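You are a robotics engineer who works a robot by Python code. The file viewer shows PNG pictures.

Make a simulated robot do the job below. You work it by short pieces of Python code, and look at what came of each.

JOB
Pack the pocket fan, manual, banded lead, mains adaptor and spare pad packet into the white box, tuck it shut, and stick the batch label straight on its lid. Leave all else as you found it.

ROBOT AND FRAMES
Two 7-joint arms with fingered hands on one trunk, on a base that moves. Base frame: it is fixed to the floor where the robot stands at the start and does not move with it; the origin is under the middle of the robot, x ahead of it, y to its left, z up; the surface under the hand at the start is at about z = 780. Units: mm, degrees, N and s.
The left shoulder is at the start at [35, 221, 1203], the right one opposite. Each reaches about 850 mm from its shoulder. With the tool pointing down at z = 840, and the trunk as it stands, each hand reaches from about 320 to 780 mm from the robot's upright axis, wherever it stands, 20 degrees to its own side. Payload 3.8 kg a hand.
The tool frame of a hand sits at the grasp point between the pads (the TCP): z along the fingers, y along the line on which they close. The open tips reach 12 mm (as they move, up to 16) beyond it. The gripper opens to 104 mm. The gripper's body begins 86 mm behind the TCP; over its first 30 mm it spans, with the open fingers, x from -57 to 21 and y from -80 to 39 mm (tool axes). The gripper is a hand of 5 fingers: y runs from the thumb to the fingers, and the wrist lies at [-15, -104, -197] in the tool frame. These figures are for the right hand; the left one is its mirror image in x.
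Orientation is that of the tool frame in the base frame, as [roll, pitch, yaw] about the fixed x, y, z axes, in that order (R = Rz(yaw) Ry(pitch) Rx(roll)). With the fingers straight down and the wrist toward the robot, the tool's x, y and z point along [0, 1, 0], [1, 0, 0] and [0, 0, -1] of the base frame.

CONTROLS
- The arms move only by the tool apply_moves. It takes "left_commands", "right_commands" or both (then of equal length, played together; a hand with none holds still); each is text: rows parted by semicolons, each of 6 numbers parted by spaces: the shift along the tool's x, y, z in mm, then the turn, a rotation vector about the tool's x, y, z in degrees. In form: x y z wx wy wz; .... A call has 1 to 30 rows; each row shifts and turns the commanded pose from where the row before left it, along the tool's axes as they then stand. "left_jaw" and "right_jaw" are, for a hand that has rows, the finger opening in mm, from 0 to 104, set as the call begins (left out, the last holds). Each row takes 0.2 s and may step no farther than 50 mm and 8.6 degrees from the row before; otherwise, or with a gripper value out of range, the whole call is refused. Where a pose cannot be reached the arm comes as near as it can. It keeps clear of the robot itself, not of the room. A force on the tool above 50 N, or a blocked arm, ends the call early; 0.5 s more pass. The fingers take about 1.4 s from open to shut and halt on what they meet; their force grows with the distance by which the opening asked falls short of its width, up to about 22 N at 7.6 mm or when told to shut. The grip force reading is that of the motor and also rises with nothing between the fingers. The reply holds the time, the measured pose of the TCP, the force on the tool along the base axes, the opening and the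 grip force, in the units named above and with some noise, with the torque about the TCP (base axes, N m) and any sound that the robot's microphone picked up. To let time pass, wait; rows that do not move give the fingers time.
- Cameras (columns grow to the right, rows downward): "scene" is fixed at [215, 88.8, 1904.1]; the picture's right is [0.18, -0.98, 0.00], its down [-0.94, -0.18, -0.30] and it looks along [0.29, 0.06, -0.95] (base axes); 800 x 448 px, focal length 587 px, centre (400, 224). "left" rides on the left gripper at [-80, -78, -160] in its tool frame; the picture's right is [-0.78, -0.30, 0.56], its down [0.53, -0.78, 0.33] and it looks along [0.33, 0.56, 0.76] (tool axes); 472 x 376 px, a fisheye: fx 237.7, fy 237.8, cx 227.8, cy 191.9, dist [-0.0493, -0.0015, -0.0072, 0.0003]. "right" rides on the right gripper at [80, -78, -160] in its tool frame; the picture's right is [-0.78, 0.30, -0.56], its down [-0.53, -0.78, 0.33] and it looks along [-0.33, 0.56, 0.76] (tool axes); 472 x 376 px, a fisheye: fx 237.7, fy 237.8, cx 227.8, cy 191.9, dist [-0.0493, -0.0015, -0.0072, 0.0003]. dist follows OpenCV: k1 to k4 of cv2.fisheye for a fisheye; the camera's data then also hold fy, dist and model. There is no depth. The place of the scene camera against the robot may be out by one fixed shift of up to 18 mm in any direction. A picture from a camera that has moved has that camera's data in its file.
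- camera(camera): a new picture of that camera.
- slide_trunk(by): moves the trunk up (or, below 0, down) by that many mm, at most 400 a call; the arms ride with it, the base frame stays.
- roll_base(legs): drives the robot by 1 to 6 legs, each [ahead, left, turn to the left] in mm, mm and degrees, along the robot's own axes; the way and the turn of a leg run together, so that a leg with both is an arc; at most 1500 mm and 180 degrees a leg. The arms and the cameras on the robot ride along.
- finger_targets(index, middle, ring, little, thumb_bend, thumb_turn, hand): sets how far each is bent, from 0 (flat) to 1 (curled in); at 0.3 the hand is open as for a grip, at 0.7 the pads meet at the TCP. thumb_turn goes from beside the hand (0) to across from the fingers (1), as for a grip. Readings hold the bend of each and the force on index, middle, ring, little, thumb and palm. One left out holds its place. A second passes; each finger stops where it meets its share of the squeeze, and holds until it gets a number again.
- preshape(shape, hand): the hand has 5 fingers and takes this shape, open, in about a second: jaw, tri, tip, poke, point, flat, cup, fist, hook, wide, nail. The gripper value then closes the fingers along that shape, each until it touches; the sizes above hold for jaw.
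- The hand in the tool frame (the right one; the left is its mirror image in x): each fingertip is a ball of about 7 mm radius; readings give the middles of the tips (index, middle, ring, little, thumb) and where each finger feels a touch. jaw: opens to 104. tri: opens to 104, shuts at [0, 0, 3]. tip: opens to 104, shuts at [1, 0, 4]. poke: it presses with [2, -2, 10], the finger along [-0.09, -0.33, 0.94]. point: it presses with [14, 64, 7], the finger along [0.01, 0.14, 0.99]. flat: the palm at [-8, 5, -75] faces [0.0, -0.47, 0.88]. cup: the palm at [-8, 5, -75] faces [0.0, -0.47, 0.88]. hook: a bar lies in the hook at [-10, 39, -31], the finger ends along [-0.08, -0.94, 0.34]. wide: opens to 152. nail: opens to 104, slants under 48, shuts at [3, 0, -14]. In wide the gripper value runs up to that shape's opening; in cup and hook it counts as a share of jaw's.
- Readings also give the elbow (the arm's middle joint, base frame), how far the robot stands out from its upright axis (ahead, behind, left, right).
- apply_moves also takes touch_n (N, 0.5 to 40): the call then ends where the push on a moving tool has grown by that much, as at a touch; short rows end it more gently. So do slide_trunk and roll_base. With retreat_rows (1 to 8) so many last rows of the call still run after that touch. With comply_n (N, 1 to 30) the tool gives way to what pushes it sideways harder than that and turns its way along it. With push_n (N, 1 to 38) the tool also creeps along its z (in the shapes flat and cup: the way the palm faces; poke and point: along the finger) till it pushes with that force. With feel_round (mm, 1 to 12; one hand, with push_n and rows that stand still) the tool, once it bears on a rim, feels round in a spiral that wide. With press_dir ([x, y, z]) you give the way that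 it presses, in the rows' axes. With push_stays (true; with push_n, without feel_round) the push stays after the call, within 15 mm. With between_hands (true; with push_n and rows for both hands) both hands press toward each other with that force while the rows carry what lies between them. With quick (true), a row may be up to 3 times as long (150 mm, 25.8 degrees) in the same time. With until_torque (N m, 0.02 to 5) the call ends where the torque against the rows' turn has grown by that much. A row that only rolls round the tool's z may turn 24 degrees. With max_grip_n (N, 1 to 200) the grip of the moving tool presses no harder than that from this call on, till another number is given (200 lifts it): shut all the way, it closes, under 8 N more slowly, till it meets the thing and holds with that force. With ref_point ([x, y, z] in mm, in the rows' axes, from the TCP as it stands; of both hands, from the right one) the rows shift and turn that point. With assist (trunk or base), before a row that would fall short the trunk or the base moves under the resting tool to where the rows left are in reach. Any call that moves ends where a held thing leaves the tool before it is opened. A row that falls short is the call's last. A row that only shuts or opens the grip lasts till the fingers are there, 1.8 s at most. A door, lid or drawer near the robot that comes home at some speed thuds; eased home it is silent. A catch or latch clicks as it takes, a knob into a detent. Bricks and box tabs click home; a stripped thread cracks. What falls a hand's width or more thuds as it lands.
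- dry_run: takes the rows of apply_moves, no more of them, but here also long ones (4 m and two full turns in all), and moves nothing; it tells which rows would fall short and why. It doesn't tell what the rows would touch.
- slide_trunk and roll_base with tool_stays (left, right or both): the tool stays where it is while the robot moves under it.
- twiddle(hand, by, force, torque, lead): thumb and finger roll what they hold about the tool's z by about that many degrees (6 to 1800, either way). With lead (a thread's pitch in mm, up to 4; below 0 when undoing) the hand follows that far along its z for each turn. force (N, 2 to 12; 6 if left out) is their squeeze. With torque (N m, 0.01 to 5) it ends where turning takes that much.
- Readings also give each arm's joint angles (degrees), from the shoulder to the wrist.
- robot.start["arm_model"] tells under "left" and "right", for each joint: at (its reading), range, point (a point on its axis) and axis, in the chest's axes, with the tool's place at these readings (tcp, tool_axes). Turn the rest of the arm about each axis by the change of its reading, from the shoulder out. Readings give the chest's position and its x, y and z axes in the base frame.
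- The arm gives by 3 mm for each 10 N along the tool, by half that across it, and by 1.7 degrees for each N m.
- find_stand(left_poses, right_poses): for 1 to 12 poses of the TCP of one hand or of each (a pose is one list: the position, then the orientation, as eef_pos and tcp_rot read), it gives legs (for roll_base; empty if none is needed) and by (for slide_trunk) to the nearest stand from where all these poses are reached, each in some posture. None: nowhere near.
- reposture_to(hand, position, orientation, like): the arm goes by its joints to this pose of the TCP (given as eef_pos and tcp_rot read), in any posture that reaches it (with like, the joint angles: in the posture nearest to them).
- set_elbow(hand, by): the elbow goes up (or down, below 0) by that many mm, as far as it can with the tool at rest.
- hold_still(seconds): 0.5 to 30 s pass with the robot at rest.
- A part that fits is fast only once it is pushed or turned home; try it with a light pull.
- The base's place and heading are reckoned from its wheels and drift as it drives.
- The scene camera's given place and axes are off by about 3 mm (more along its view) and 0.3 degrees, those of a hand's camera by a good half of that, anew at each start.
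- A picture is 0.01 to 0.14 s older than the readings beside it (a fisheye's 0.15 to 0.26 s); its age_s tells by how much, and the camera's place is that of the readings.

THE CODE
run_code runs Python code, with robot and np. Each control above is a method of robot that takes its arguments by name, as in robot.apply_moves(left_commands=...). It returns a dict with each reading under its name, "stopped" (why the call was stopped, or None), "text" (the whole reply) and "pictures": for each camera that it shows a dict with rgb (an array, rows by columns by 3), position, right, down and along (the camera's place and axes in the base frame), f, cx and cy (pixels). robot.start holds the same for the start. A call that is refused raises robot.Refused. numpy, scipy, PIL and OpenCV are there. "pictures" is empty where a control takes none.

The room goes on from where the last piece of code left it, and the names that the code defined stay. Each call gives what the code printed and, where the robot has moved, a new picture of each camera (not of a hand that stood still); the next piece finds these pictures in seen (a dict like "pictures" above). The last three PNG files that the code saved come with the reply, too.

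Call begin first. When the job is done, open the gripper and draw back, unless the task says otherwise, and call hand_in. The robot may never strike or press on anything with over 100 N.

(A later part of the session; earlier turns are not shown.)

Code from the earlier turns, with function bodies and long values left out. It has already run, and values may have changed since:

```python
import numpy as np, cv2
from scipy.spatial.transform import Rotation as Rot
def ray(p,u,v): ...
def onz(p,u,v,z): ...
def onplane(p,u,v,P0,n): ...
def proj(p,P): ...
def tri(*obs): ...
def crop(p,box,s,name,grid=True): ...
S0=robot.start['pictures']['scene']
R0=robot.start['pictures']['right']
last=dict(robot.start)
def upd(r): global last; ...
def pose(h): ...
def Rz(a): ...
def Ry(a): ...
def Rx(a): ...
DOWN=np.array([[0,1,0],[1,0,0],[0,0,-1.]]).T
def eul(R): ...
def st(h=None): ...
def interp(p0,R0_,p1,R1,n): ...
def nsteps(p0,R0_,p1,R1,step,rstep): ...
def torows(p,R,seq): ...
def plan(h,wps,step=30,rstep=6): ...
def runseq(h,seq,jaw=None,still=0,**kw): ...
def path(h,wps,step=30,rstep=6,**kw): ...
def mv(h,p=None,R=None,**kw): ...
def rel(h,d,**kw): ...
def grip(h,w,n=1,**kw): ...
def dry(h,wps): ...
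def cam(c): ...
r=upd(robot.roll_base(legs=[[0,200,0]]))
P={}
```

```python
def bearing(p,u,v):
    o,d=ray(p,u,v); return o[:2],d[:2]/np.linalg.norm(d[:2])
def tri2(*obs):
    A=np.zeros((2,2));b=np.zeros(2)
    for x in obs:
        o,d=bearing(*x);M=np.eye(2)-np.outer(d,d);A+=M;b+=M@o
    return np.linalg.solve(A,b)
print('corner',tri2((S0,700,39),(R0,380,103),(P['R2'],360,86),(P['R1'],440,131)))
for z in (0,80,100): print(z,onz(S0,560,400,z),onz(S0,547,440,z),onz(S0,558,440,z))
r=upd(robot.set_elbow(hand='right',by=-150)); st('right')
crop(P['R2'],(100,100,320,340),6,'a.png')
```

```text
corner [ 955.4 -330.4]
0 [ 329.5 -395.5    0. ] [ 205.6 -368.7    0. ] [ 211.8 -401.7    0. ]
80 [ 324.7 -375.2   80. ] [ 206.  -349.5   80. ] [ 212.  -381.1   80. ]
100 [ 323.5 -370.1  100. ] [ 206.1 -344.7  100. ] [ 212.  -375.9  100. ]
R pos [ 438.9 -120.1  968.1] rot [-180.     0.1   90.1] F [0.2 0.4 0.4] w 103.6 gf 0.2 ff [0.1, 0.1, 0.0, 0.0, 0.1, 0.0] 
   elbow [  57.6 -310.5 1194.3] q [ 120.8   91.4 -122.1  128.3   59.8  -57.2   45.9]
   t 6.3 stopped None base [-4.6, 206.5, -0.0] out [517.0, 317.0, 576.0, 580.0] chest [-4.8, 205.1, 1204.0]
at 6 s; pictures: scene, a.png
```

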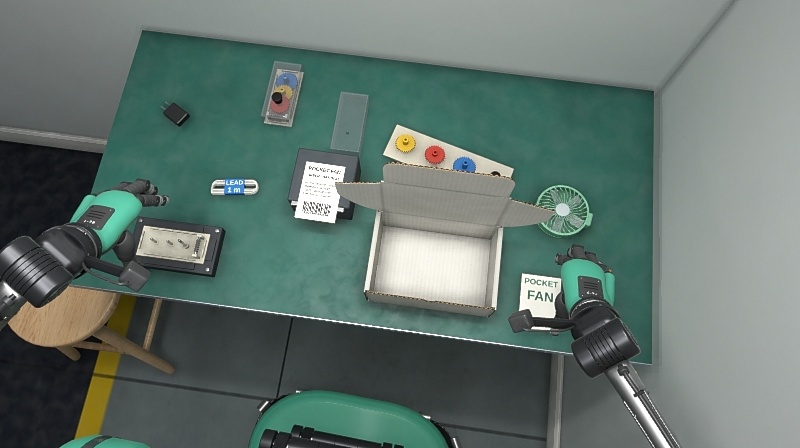

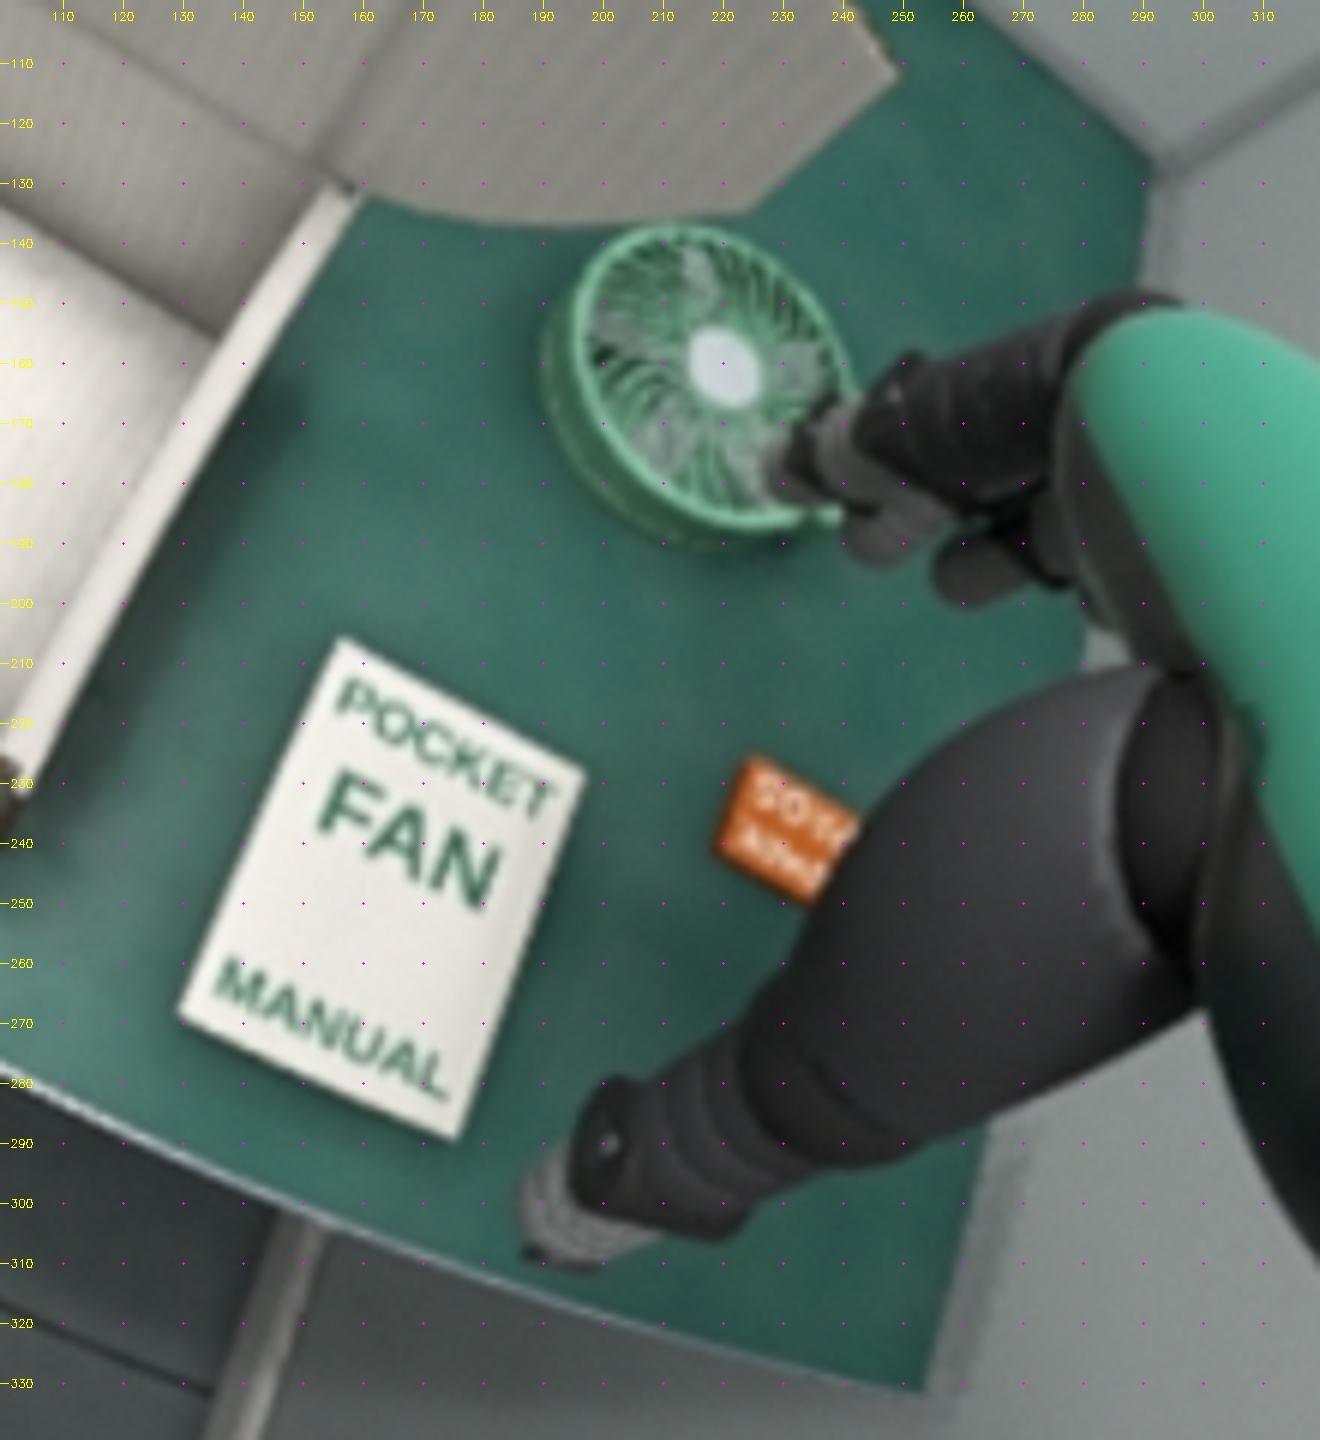

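```python
upd(robot.roll_base(legs=[[0,55,0]])); st()
dry('right',[([480,-170,960],Rz(45)@DOWN),([645,-160,900],Rz(45)@DOWN),([645,-160,795],Rz(45)@DOWN)])
print(robot.find_stand(right_poses=[[645,-160,795]+list(eul(Rz(45)@DOWN)),[485,100,800]+list(eul(Rz(93)@DOWN))])['text'])
```

```text
L pos [ 391.8  565.  1065.8] rot [-179.9    0.    89.9] F [-0.1 -0.5 -0.1] w 103.7 gf 0.2 ff [0.1, 0.0, 0.0, 0.0, 0.0, 0.0] 
   elbow [  57.7  757.5 1106.6] q [  2.8  69.7  22.2 138.1  65.8 -89.6  37.7]
R pos [440.8 -64.2 967.4] rot [179.9  -0.3  90. ] F [ 0.4  0.5 -0.1] w 103.6 gf 0.0 ff [0.0, 0.0, 0.0, 0.1, 0.0, 0.0] 
   elbow [  59.4 -256.5 1197.8] q [ 120.7   91.4 -122.1  128.2   60.1  -57.    45.9]
   t 7.9 stopped None base [-0.8, 261.7, 0.2] out [517.0, 317.0, 576.0, 581.0] chest [-5.0, 259.7, 1202.7]
right hand would fall short: row 5 (row 5: the arm is stretched; short by 105.0 mm and 0.0 degrees; the last pose is in reach with the trunk moved by -150.0 mm; with assist the robot looks for a place from which the rows are in reach)
right fingertips at the last pose, as now bent (base frame): [[681.0, -114.0, 792.0], [693.0, -125.0, 791.0], [705.0, -137.0, 795.0], [715.0, -149.0, 814.0], [602.0, -201.0, 794.0]]
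legs: [[75.0, -75.0, 0.0]]
by: -100.0
at 8 s; pictures: scene, right, left
```

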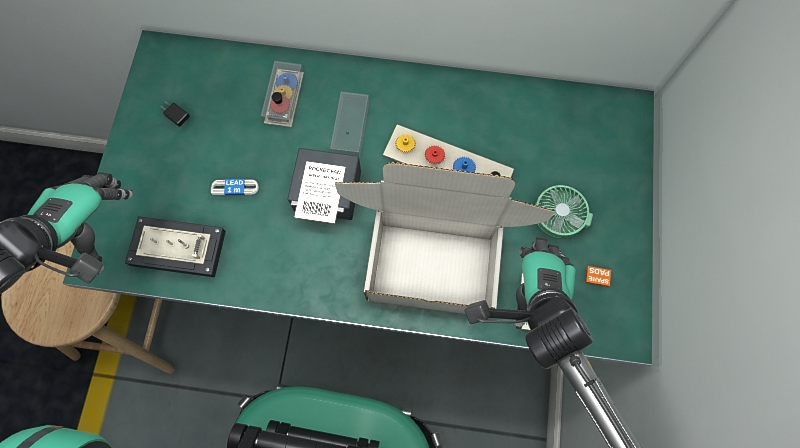

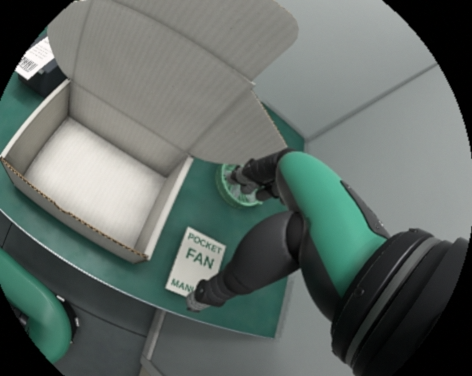

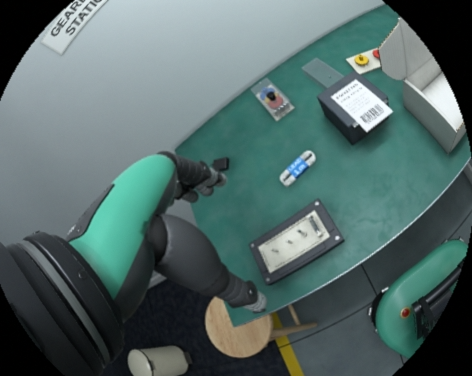

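```python
print(onz(S0,320,386,250),onz(S0,320,386,350),onz(S0,320,420,350))
mv('right',[480,-120,967],Rz(15)@DOWN)
mv('left',[480,520,1066],DOWN)
upd(robot.roll_base(legs=[[80,0,0]],tool_stays='both')); st()
upd(robot.slide_trunk(by=-80,tool_stays='both')); st(); print(last['chest axes'])
dry('right',[([480,-170,960],Rz(45)@DOWN),([645,-160,900],Rz(45)@DOWN),([645,-160,795],Rz(45)@DOWN)])
```

```text
[230.7 313.  250. ] [229.7 299.5 350. ] [149.4 281.  350. ]
L pos [ 482.4  518.9 1067.3] rot [-179.9    0.    89.8] F [ 0.2  0.3 -0.4] w 103.8 gf 0.1 ff [0.1, 0.0, 0.1, 0.0, 0.0, 0.0] 
   elbow [ 174.2  767.8 1147.8] q [ 29.7  76.4  -8.  139.   65.8 -87.   49.1]
R pos [ 480.  -119.4  967.2] rot [179.9   0.2 104.9] F [ 0.2 -0.3  0.6] w 103.6 gf 0.1 ff [0.1, 0.1, 0.0, 0.0, 0.0, 0.0] 
   elbow [  64.9 -247.3 1162. ] q [ 120.   107.3 -117.8  126.1   77.7  -54.3    6.7]
   t 12.9 stopped None base [77.8, 262.7, -0.1] out [478.0, 390.0, 579.0, 574.0] chest [76.2, 262.8, 1202.9]
L pos [ 482.4  518.7 1067.4] rot [-179.9    0.    89.8] F [ 0.4  0.  -0.3] w 103.8 gf 0.0 ff [0.0, 0.0, 0.0, 0.1, 0.1, 0.2] 
   elbow [ 231.9  756.8 1069.1] q [  55.8   70.8   -9.6  137.    76.6 -103.5   48.5]
R pos [ 480.  -120.1  968.8] rot [179.9   0.2 104.9] F [ 0.3  0.4 -0.8] w 103.6 gf 0.1 ff [0.1, 0.1, 0.0, 0.0, 0.0, 0.0] 
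   elbow [  79.6 -243.2 1076. ] q [ 128.4  110.5 -104.1  129.9   86.8  -69.     5.9]
   t 14.9 stopped None base [77.7, 262.7, -0.1] out [478.0, 390.0, 573.0, 569.0] chest [101.2, 261.0, 1124.3]
[[0.9848, -0.0015, -0.1739], [0.0015, 1.0, 0.0], [0.1739, -0.0003, 0.9848]]
every row is in reach
right fingertips at the last pose, as now bent (base frame): [[681.0, -114.0, 791.0], [694.0, -125.0, 790.0], [706.0, -137.0, 793.0], [715.0, -149.0, 812.0], [603.0, -201.0, 792.0]]
at 15 s; pictures: scene, right, left
```

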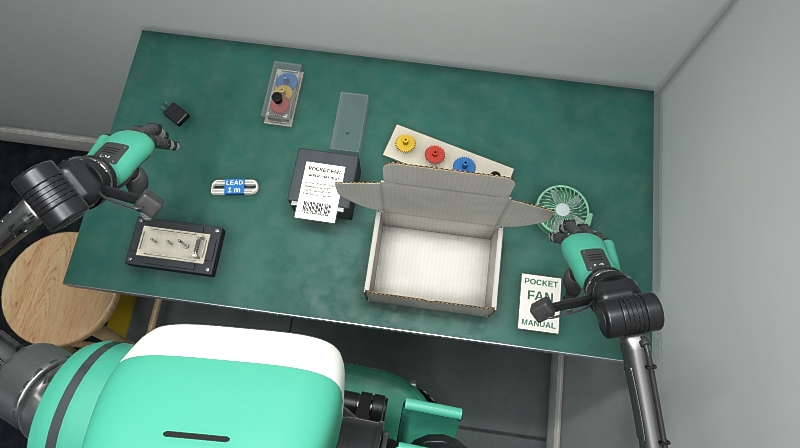

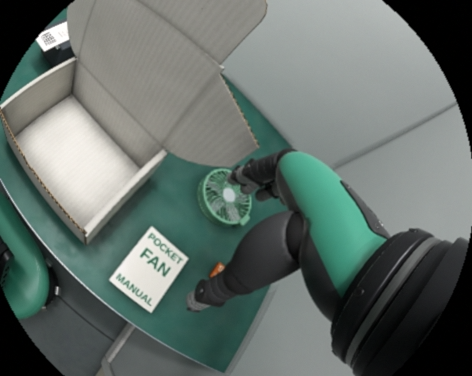

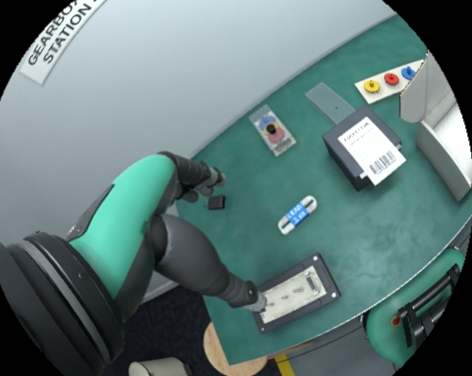

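```python
P['R3']=seen['right'];P['L3']=seen['left'];P['S3']=seen['scene']
mv('right',[500,-215,900],Rz(25)@DOWN); st('right'); P['R4']=cam('right')
crop(P['R3'],(70,50,310,330),5,'a.png');crop(P['R4'],(40,40,300,330),5,'b.png')
```

```text
R pos [ 498.5 -213.1  899.4] rot [180.   -0.1 114.8] F [-0.2  1.   0.9] w 103.6 gf 0.0 ff [0.0, 0.1, 0.0, 0.0, 0.0, 0.0] 
   elbow [  80.2 -245.  1076.5] q [ 127.2  109.  -114.1  107.9   99.2  -61.   -28.2]
   t 16.3 stopped None base [77.7, 262.7, -0.1] out [499.0, 390.0, 573.0, 582.0] chest [101.1, 261.2, 1124.7]
at 16 s; pictures: scene, right, a.png, b.png
```

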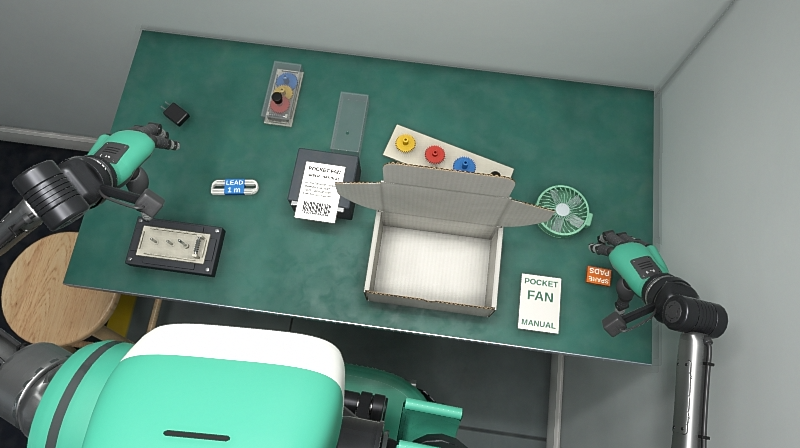

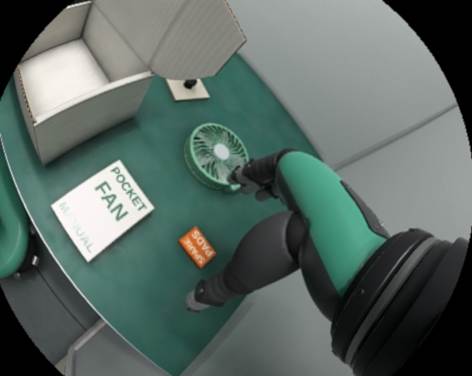

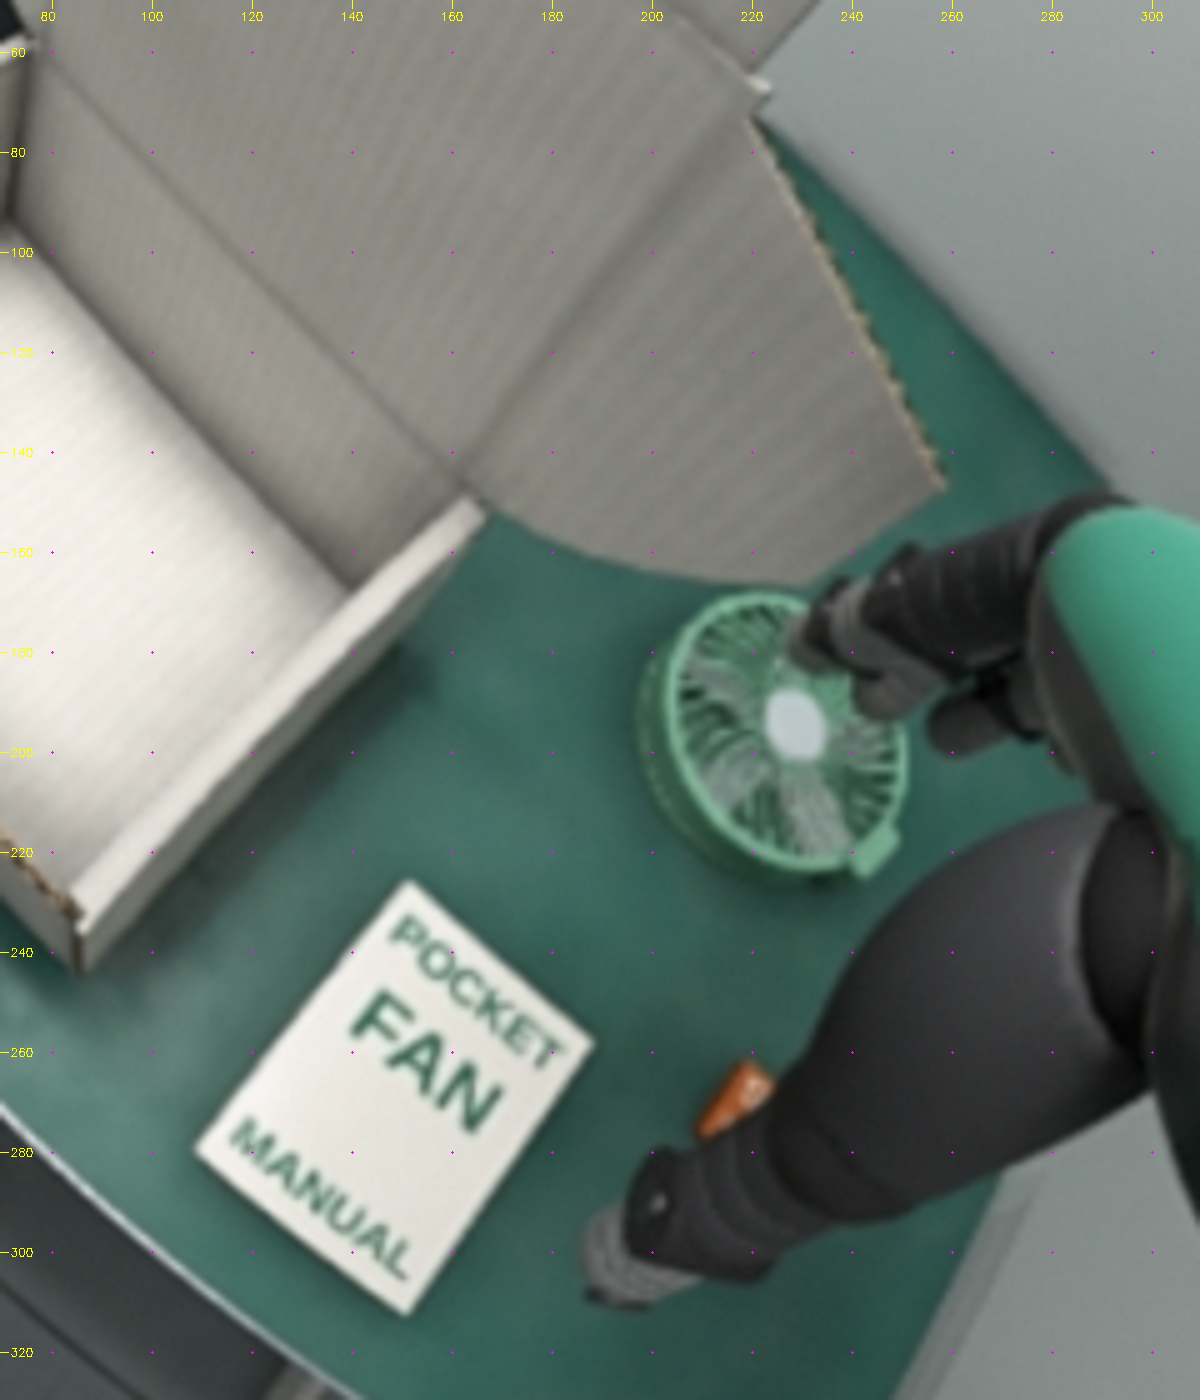

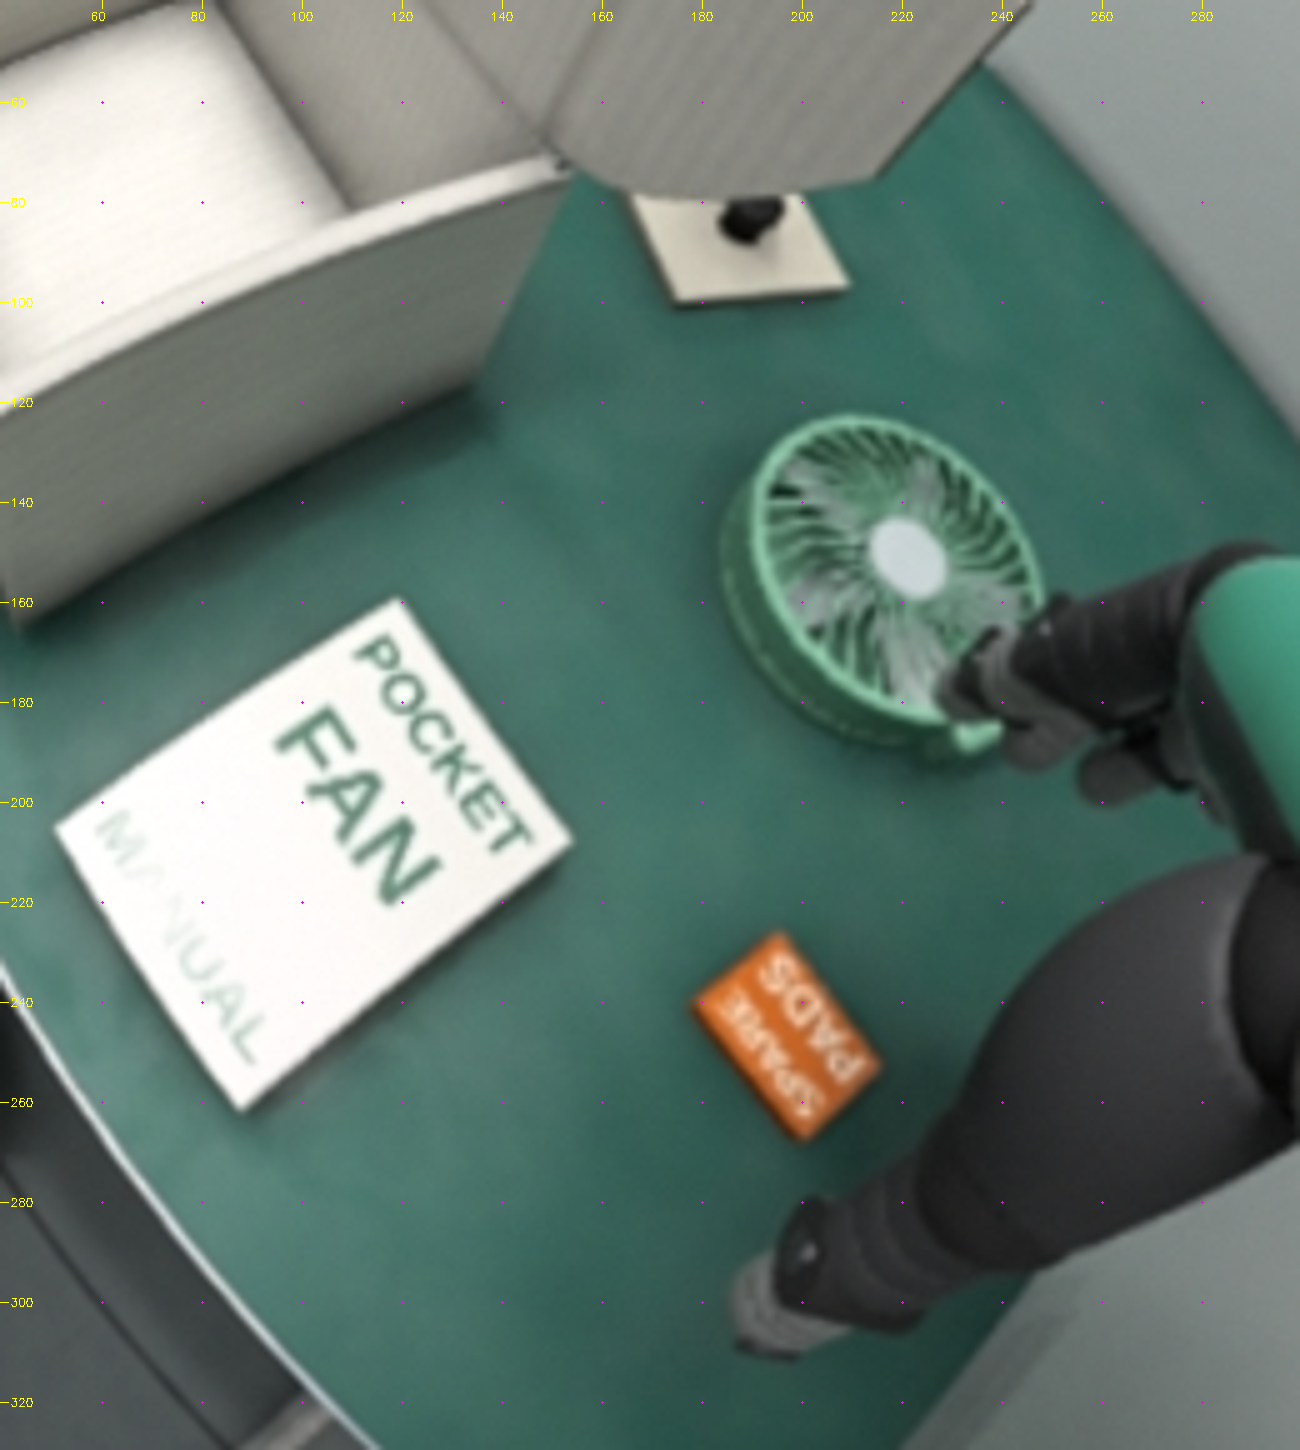

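```python
crop(P['S3'],(500,175,630,345),8,'a.png')
R3,R4,L3=P['R3'],P['R4'],P['L3']
F=dict(
manTL=[(R3,151.3,225),(R4,119.3,158.7)],
manTR=[(R3,188.7,258),(R4,154.7,208)],
manBL=[(R3,108,279.3),(R4,50,205.3)],
manBR=[(R3,151,312.7),(R4,88,262.3)],
fan=[(R3,228.6,194.5),(R4,221.3,151.2)],
padTL=[(R3,219.3,261.3),(R4,195.5,225.3)],
padBL=[(R3,208.5,275),(R4,177.7,239.7)],
wingtip=[(R3,258.7,147),(R4,246.5,40.5)],
wingc=[(R3,231,166),(R4,214,75)],
BRtop=[(R3,167,152.7),(R4,154.5,75)],
FRbot=[(R3,86.5,244),(R4,42.5,165.5)],
)
for k,o in F.items(): print(k,*tri(*o))
crop(L3,(180,80,472,330),5,'b.png')
```

```text
manTL [508.1 -81.6 795. ] [0.2, 0.2]
manTR [ 511.7 -158.2  794.2] [0.3, 0.3]
manBL [401.5 -86.8 794.2] [0.7, 0.7]
manBR [ 405.5 -163.4  793.8] [0.6, 0.6]
fan [ 647.8 -143.5  805. ] [0.1, 0.1]
padTL [ 547.8 -207.   786.8] [0.0, 0.0]
padBL [ 517.9 -207.5  779.9] [0.4, 0.4]
wingtip [571.4 -92.7 985.2] [0.3, 0.3]
wingc [571.6 -91.8 936. ] [0.6, 0.6]
BRtop [569.5 -25.4 868.4] [1.3, 1.3]
FRbot [416.  -31.7 781.9] [1.6, 1.6]
at 16 s; pictures: a.png, b.png
```

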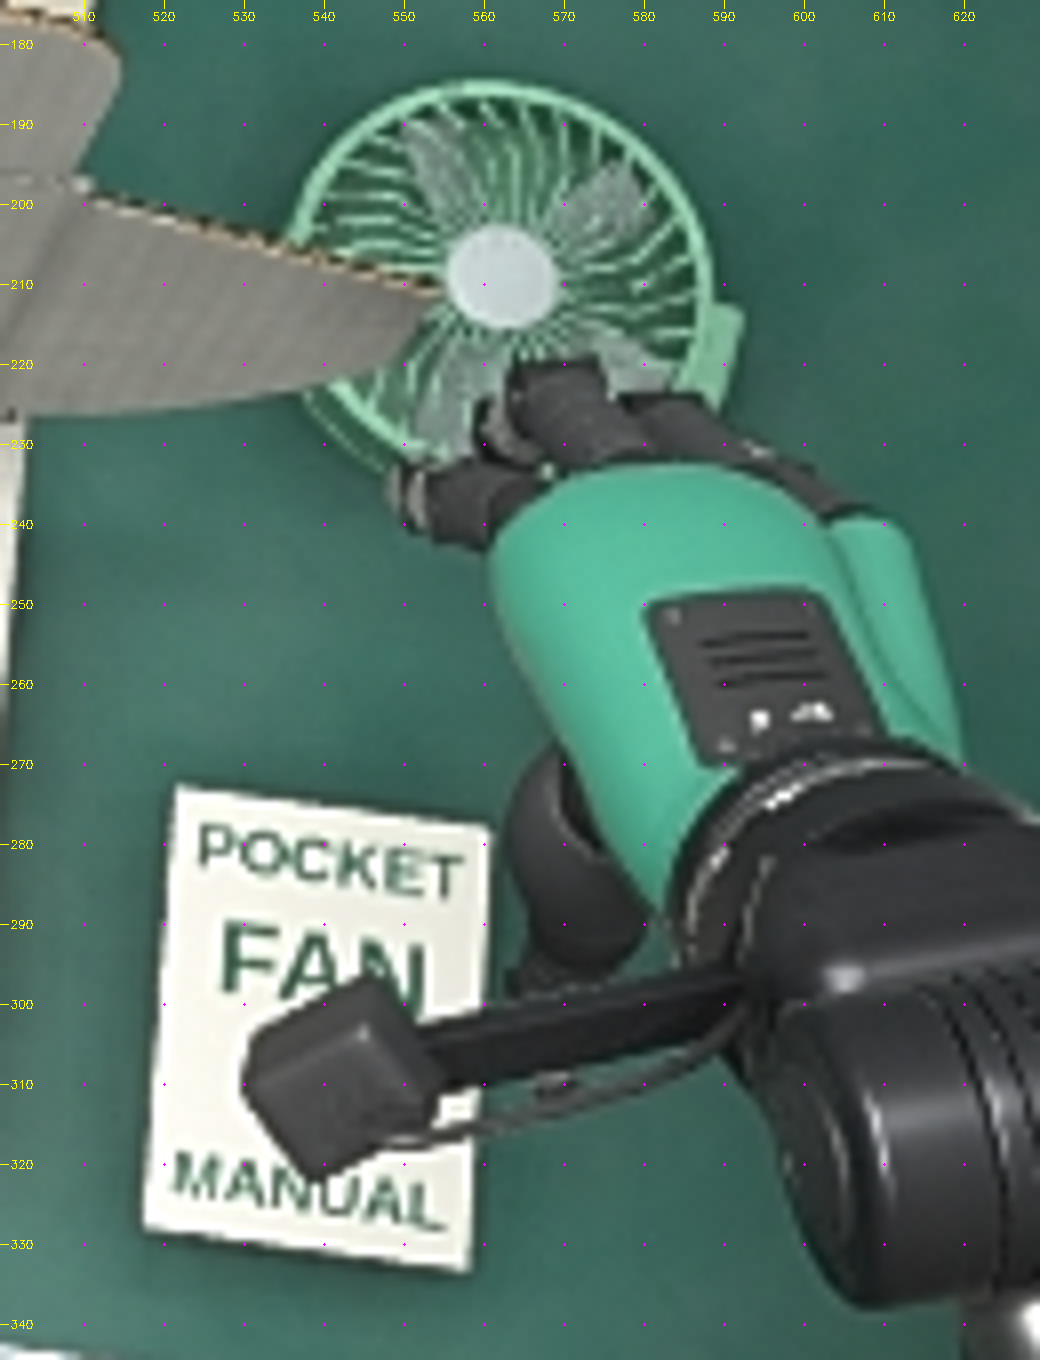

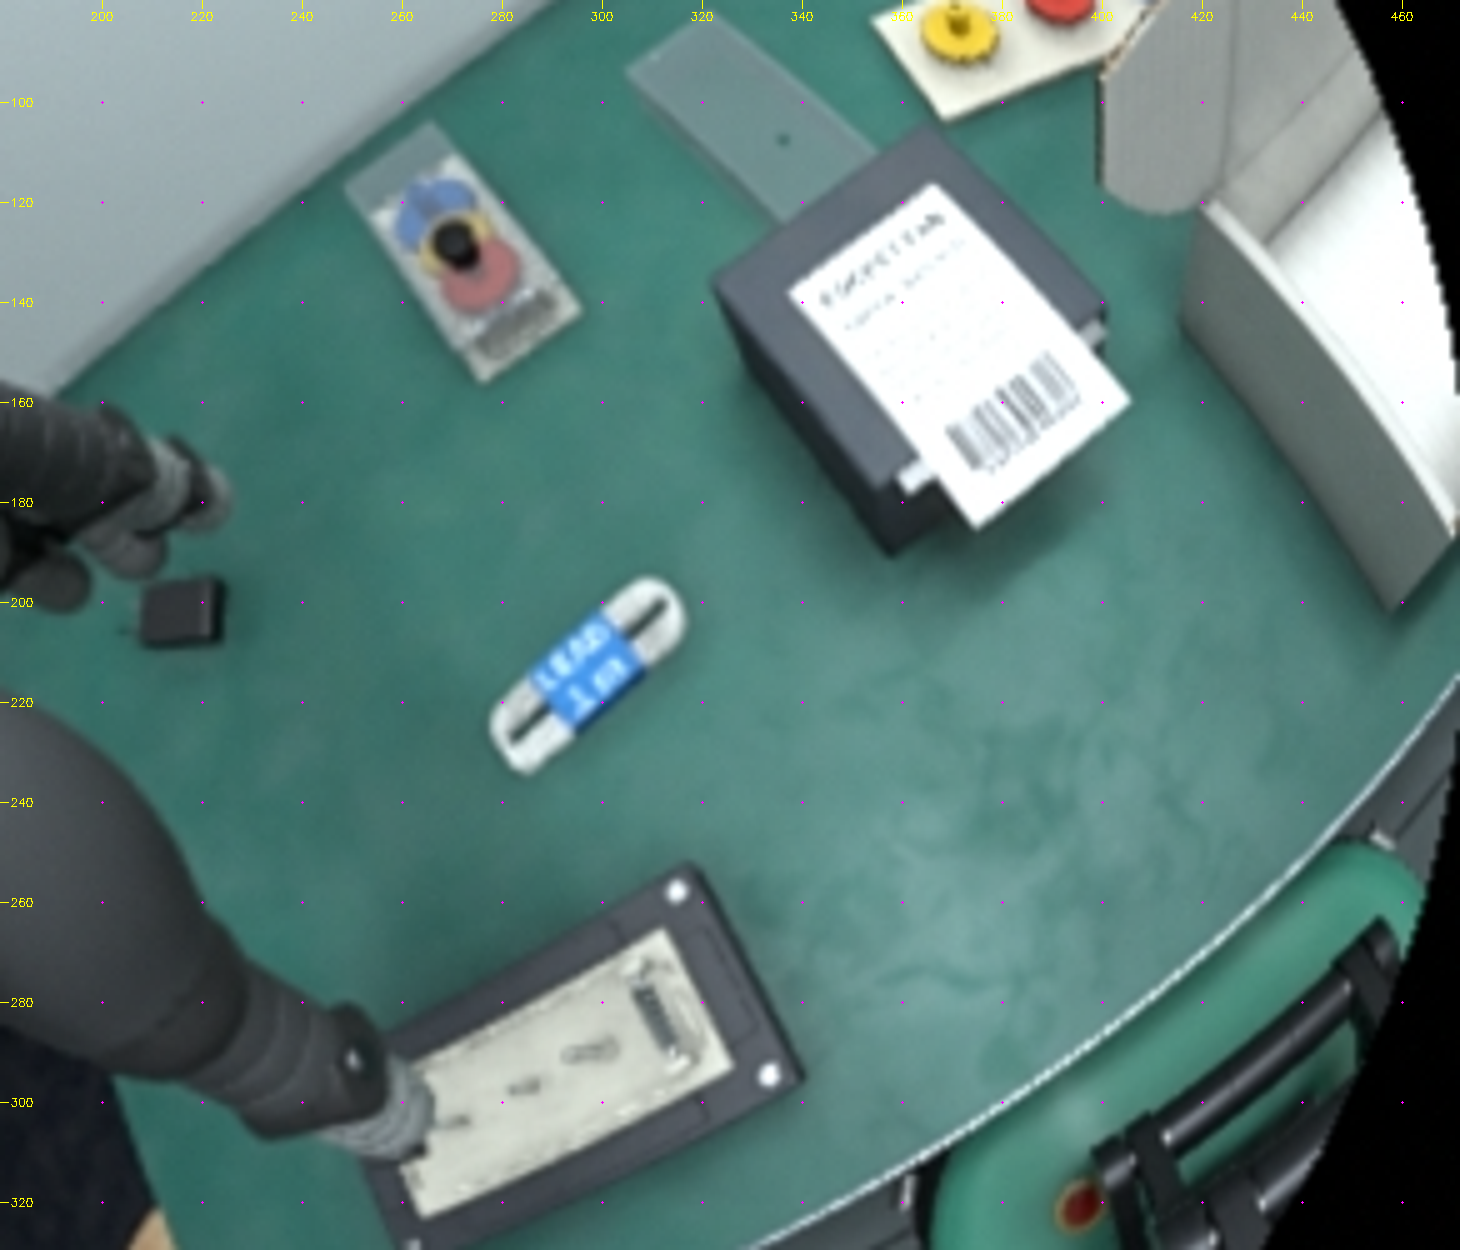

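```python
from scipy.optimize import least_squares
SF=dict(manTL=(521.3,272.6),manTR=(561,278),manBL=(517.2,327.8),manBR=(558.2,333.4),fan=(562.3,208.9),wingtip=(554,211),BRtop=(502.5,227))
G={k:(F[k],SF[k]) for k in SF}
G.update(labNL=([(L3,375,185.5)],(294.5,218)),labNR=([(L3,405.7,159.7)],(334.5,222.5)),labFL=([(L3,337,138)],(306,161)),labFR=([(L3,366.3,116)],(345.3,166.3)),FLbot=([(L3,458,202)],(367,300)),BLtop=([(L3,420,121)],(376,210.5)))
def scam(x,base=S0):
    s=dict(base); Q=Rot.from_rotvec(np.radians(x[3:6])).as_matrix()
    s['position']=np.array(base['position'])+x[:3]
    for k in ('right','down','along'): s[k]=Q@np.array(base[k])
    return s
keys=list(G)
X0=np.array([tri(*G[k][0],(S0,*G[k][1]))[0] for k in keys])
def res(x):
    s=scam(x); out=list(x[:3]/12)+list(x[3:6]/0.3)
    for i,k in enumerate(keys):
        X=x[6+3*i:9+3*i]
        for p,u,v in G[k][0]: out+=list((proj(p,X)-(u,v))/1.0)
        out+=list((proj(s,X)-G[k][1])/0.5)
    return out
sol=least_squares(res,np.r_[np.zeros(6),X0.ravel()]); SX=sol.x[:6]; print(np.round(SX,2).tolist(),np.std(sol.fun))
SC=scam(SX)
for i,k in enumerate(keys): print(k,sol.x[6+3*i:9+3*i])
zf=sol.x[6+3*4+2]
c=onz(SC,562.3,208.9,zf)
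for uv in [(560,184.4),(588.5,208),(535,208),(592.5,213.3),(589,226)]:
    q=onz(SC,*uv,zf-2); print(uv,q,np.linalg.norm((q-c)[:2]),np.degrees(np.arctan2(*(q-c)[[1,0]])))
```

```text
[6.53, 7.54, -1.95, 0.32, -0.0, -0.18] 0.3322567248246568
manTL [508.  -81.8 795.5]
manTR [ 511.6 -158.2  794.3]
manBL [401.7 -87.1 795. ]
manBR [ 405.4 -163.5  794.6]
fan [ 647.5 -144.   805.5]
wingtip [571.9 -92.3 984.9]
BRtop [568.3 -25.8 869.6]
labNL [521.  359.1 853.9]
labNR [525.4 283.1 853.9]
labFL [636.7 363.5 856.7]
labFR [639.7 286.5 856. ]
FLbot [404.5 200.7 784. ]
BLtop [557.8 209.5 869. ]
(560, 184.4) [ 699.3 -135.   803.5] 52.504569230030754 10.14311357447626
(588.5, 208) [ 659.6 -195.3  803.5] 52.4531202291385 -76.87304132472318
(535, 208) [640.6 -91.5 803.5] 53.204363932475445 97.56032893460757
(592.5, 213.3) [ 649.9 -204.   803.5] 59.81692529943228 -87.81851660757924
(589, 226) [ 622.5 -199.5  803.5] 60.726714674957044 -114.4867657688937
at 16 s; pictures: none, as the robot has not moved
```

```python
def tips(h):
    p,R=pose(h); return p+np.array(last[h+'_fingertips'])@R.T
mv('right',[460,-215,830],Rz(15)@DOWN,jaw=20); st('right')
mv('right',[460,-215,802],None)
mv('right',[460,-215,775],None,step=2,touch_n=2); st('right'); print(tips('right'))
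r=upd(robot.hold_still(seconds=0.6)); st('right'); print(tips('right'), last['right_fingertips'])
P['R5']=cam('right')
rel('right',[0,0,25]); P['R6']=cam('right'); st('right')
crop(P['R5'],(0,0,300,330),4,'a.png')
```

```text
R pos [ 461.1 -216.2  828.3] rot [-179.7    0.1  105.1] F [ 0.4 -0.1  1.2] w 45.5 gf 0.1 ff [0.1, 0.0, 0.0, 0.0, 0.0, 0.1] 
   elbow [  37.7 -228.6 1057.5] q [ 121.5  118.5 -118.7  115.5   88.4  -50.2  -19.8]
   t 17.4 stopped None base [77.7, 262.7, -0.1] out [478.0, 390.0, 572.0, 565.0] chest [102.3, 260.2, 1121.2]
STOP: stopped in row 7 (right hand): the force on the tool changed by as much as was asked; the commanded pose now lies on the row's line, as far along as the tool got
R pos [ 460.7 -214.5  792.4] rot [-179.7    0.1  105.2] F [-0.3 -0.5  0.3] w 19.7 gf 0.1 ff [0.4, 0.0, 0.1, 0.0, 0.6, 0.0] 
   elbow [  42.  -230.7 1059.3] q [ 121.5  117.  -125.3  113.4   87.   -44.   -20.8]
   t 20.4 stopped stopped in row 7 (right hand): the force on the tool changed by as much as was asked; the commanded pose now lies on the row's line, as far along as the tool got base [77.7, 262.7, -0.1] out [477.0, 390.0, 573.0, 563.0] chest [101.9, 260.3, 1121.5]
   ! right_touch: [[9.5, 17.1, 12.3], -, -, -, [3.3, -21.2, 12.6]]
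[[ 476.  -203.8  788.4]
 [ 480.2 -220.2  787.2]
 [ 485.3 -236.1  791.8]
 [ 491.3 -250.3  803.8]
 [ 443.6 -219.6  788.9]]
R pos [ 460.6 -214.6  792.4] rot [-179.7    0.1  105.2] F [ 0.  -0.2  0.9] w 20.2 gf 0.0 ff [0.3, 0.0, 0.0, 0.1, 0.8, 0.0] 
   elbow [  42.  -230.7 1059.3] q [ 121.5  117.  -125.3  113.4   87.   -44.1  -20.7]
   t 20.9 stopped None base [77.7, 262.7, -0.1] out [477.0, 390.0, 573.0, 563.0] chest [102.0, 260.3, 1121.5]
   ! right_touch: [-, -, -, -, [4.8, -21.7, 12.3]]
[[ 475.9 -203.9  788.4]
 [ 480.1 -220.3  787.2]
 [ 485.2 -236.2  791.8]
 [ 491.2 -250.4  803.8]
 [ 443.5 -219.7  788.9]] [[6.3, 17.6, 3.9], [-10.6, 17.3, 5.1], [-27.3, 18.1, 0.6], [-42.6, 20.1, -11.4], [-0.4, -17.8, 3.6]]
R pos [ 461.4 -215.8  817.1] rot [-179.8    0.2  105.2] F [ 1.4 -0.3  0.1] w 20.3 gf 0.1 ff [0.0, 0.1, 0.1, 0.0, 0.1, 0.0] 
   elbow [  43.3 -232.7 1062.9] q [ 120.9  117.8 -120.6  115.1   87.8  -47.9  -19.8]
   t 21.6 stopped None base [77.7, 262.7, -0.1] out [477.0, 390.0, 573.0, 562.0] chest [101.9, 260.4, 1121.5]
at 22 s; pictures: scene, right, a.png
```

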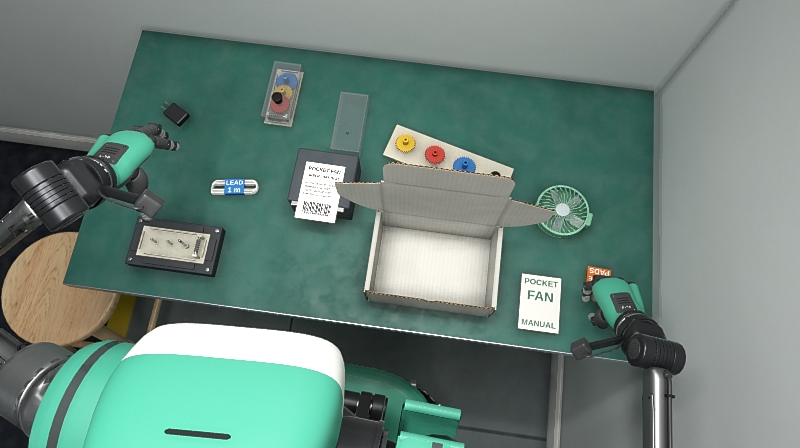

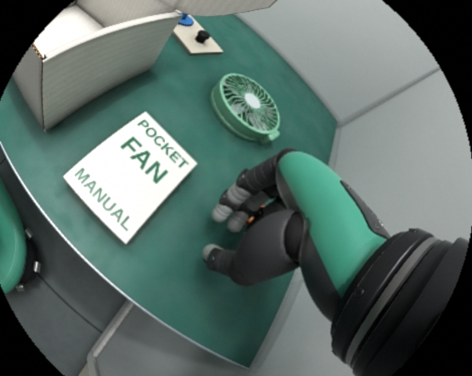

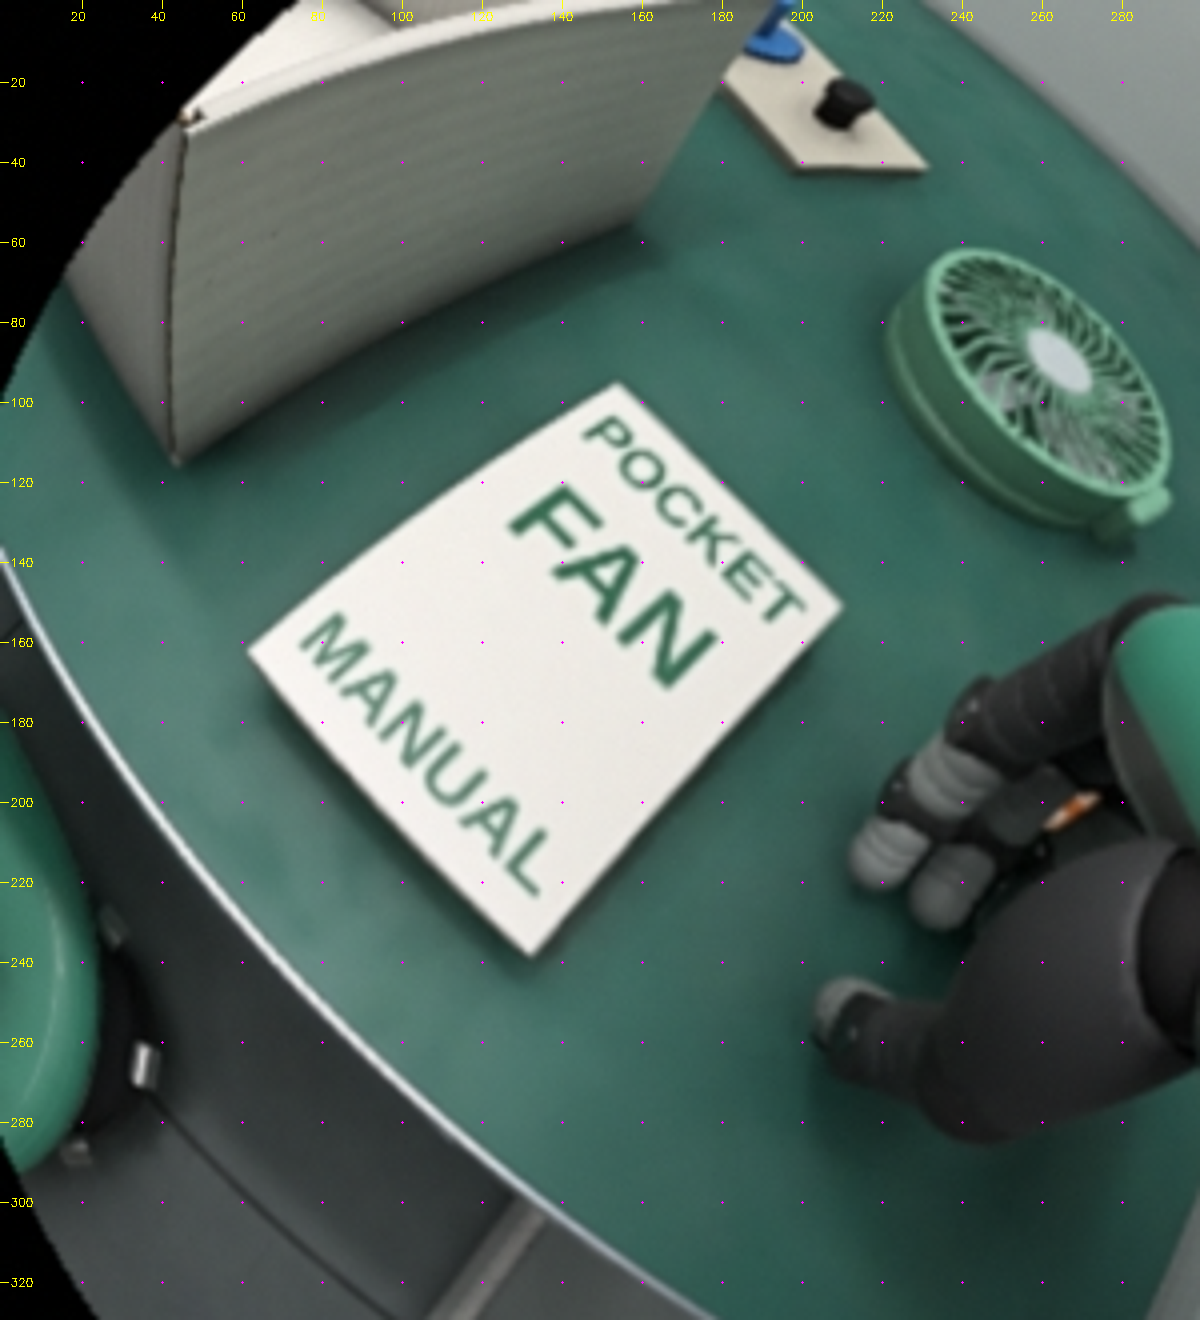

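```python
R5=P['R5']
for k,uv in dict(manTL=(153.5,94.7),manTR=(210.3,151),manBL=(61,162),manBR=(132,239),fan=(264.5,89.5),FRbot=(43.7,116)).items():
    print(k,*tri(*F[k],(R5,*uv)))
print('FRtop',*tri((R5,46,32.5),(R3,85.5,236)))
print('BRbot',*tri((R5,158,55),(R4,135,116)),onz(R5,158,55,780),onz(R5,43.7,116,780))
mv('right',[520,-200,880],Rz(40)@DOWN)
upd(robot.preshape(shape='wide',hand='right')); st('right'); print(last['right_fingertips'])
for w in (130,105,135):
    grip('right',w); print(w,last['right_gripper_width'],last['right_fingertips'])
```

```text
manTL [507.8 -81.7 796.1] [0.2, 0.4, 0.2]
manTR [ 510.9 -157.6  796.5] [0.3, 0.8, 0.7]
manBL [402.1 -87.2 796.1] [0.6, 1.3, 1.3]
manBR [ 405.7 -162.7  796.9] [0.4, 1.2, 0.9]
fan [ 645.9 -143.3  807.2] [0.4, 0.5, 0.3]
FRbot [416.2 -31.7 781.2] [1.5, 1.8, 0.4]
FRtop [414.9 -32.7 870.3] [0.5, 0.5]
BRbot [570.9 -25.7 781.2] [0.2, 0.2] [572.4 -24.6 780. ] [416.8 -31.1 780. ]
R pos [ 519.  -198.2  878.8] rot [179.8  -0.1 130. ] F [0.3 0.  0.4] w 148.4 gf 0.1 ff [0.0, 0.0, 0.1, 0.1, 0.0, 0.0] 
   elbow [ 123.8 -252.6 1090.2] q [ 126.5  100.8 -118.4  100.2  111.1  -60.7  -46.7]
   t 24.0 stopped None base [77.7, 262.7, -0.1] out [536.0, 390.0, 572.0, 593.0] chest [102.1, 260.2, 1121.5]
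[[6.3, 79.6, -12.2], [-11.4, 81.1, -12.4], [-26.3, 78.6, -13.3], [-45.9, 73.5, -32.6], [-1.4, -81.9, -13.0]]
130 130.6 [[5.9, 71.6, -5.6], [-11.6, 71.4, -4.1], [-27.0, 73.0, -8.2], [-42.9, 69.0, -28.5], [-0.6, -71.3, -5.9]]
105 105.0 [[5.4, 57.5, 2.3], [-11.0, 59.2, 4.0], [-27.0, 60.0, 0.3], [-42.9, 58.2, -19.4], [-0.8, -60.0, 0.6]]
135 134.6 [[5.4, 74.0, -6.9], [-11.6, 73.2, -5.9], [-27.2, 75.4, -9.3], [-44.3, 71.2, -30.9], [0.2, -75.4, -7.3]]
at 28 s; pictures: scene, right
```

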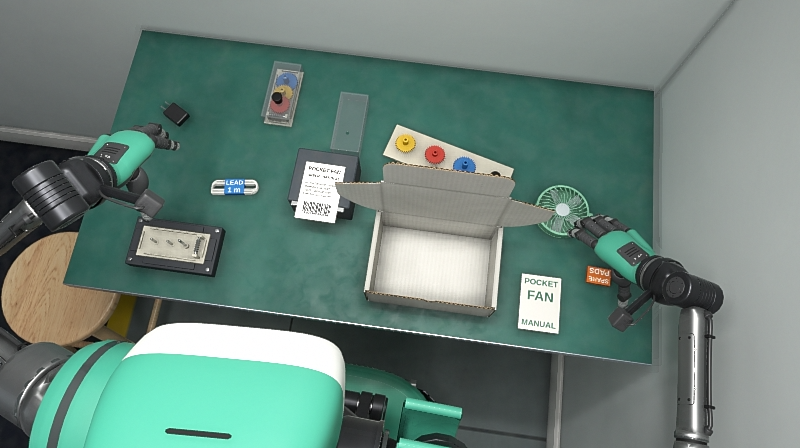

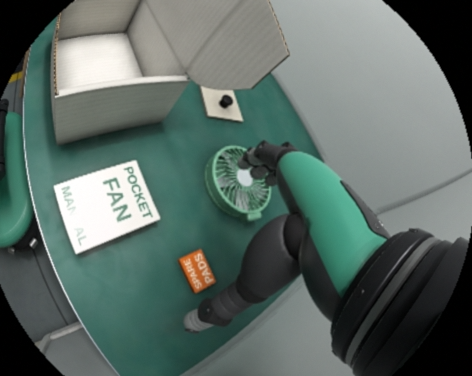

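```python
Rf=Rz(40)@DOWN
path('right',[([595,-185,850],Rf),([644.5,-141,835],Rf)],step=20,still=2); st('right'); print(tips('right'))
p=cam('right'); crop(p,(120,90,340,360),4,'a.png')
print([proj(p,[646.5,-143.5,806])])
```

```text
R pos [ 643.8 -141.9  835.9] rot [-179.9    0.1  130. ] F [ 1.1 -0.4 -0.3] w 134.6 gf 0.1 ff [0.0, 0.1, 0.1, 0.0, 0.0, 0.0] 
   elbow [ 258.4 -230.1 1129.4] q [ 113.8   71.2 -121.4   80.6  125.6  -44.   -48.5]
   t 30.1 stopped None base [77.7, 262.7, -0.1] out [657.0, 390.0, 572.0, 549.0] chest [101.9, 260.1, 1121.5]
[[ 697.   -90.2  842.7]
 [ 707.3 -103.7  841.7]
 [ 719.  -114.2  845.1]
 [ 725.4 -129.7  865.4]
 [ 585.9 -190.2  843.3]]
[array([207.1, 243.9])]
at 30 s; pictures: scene, right, a.png
```

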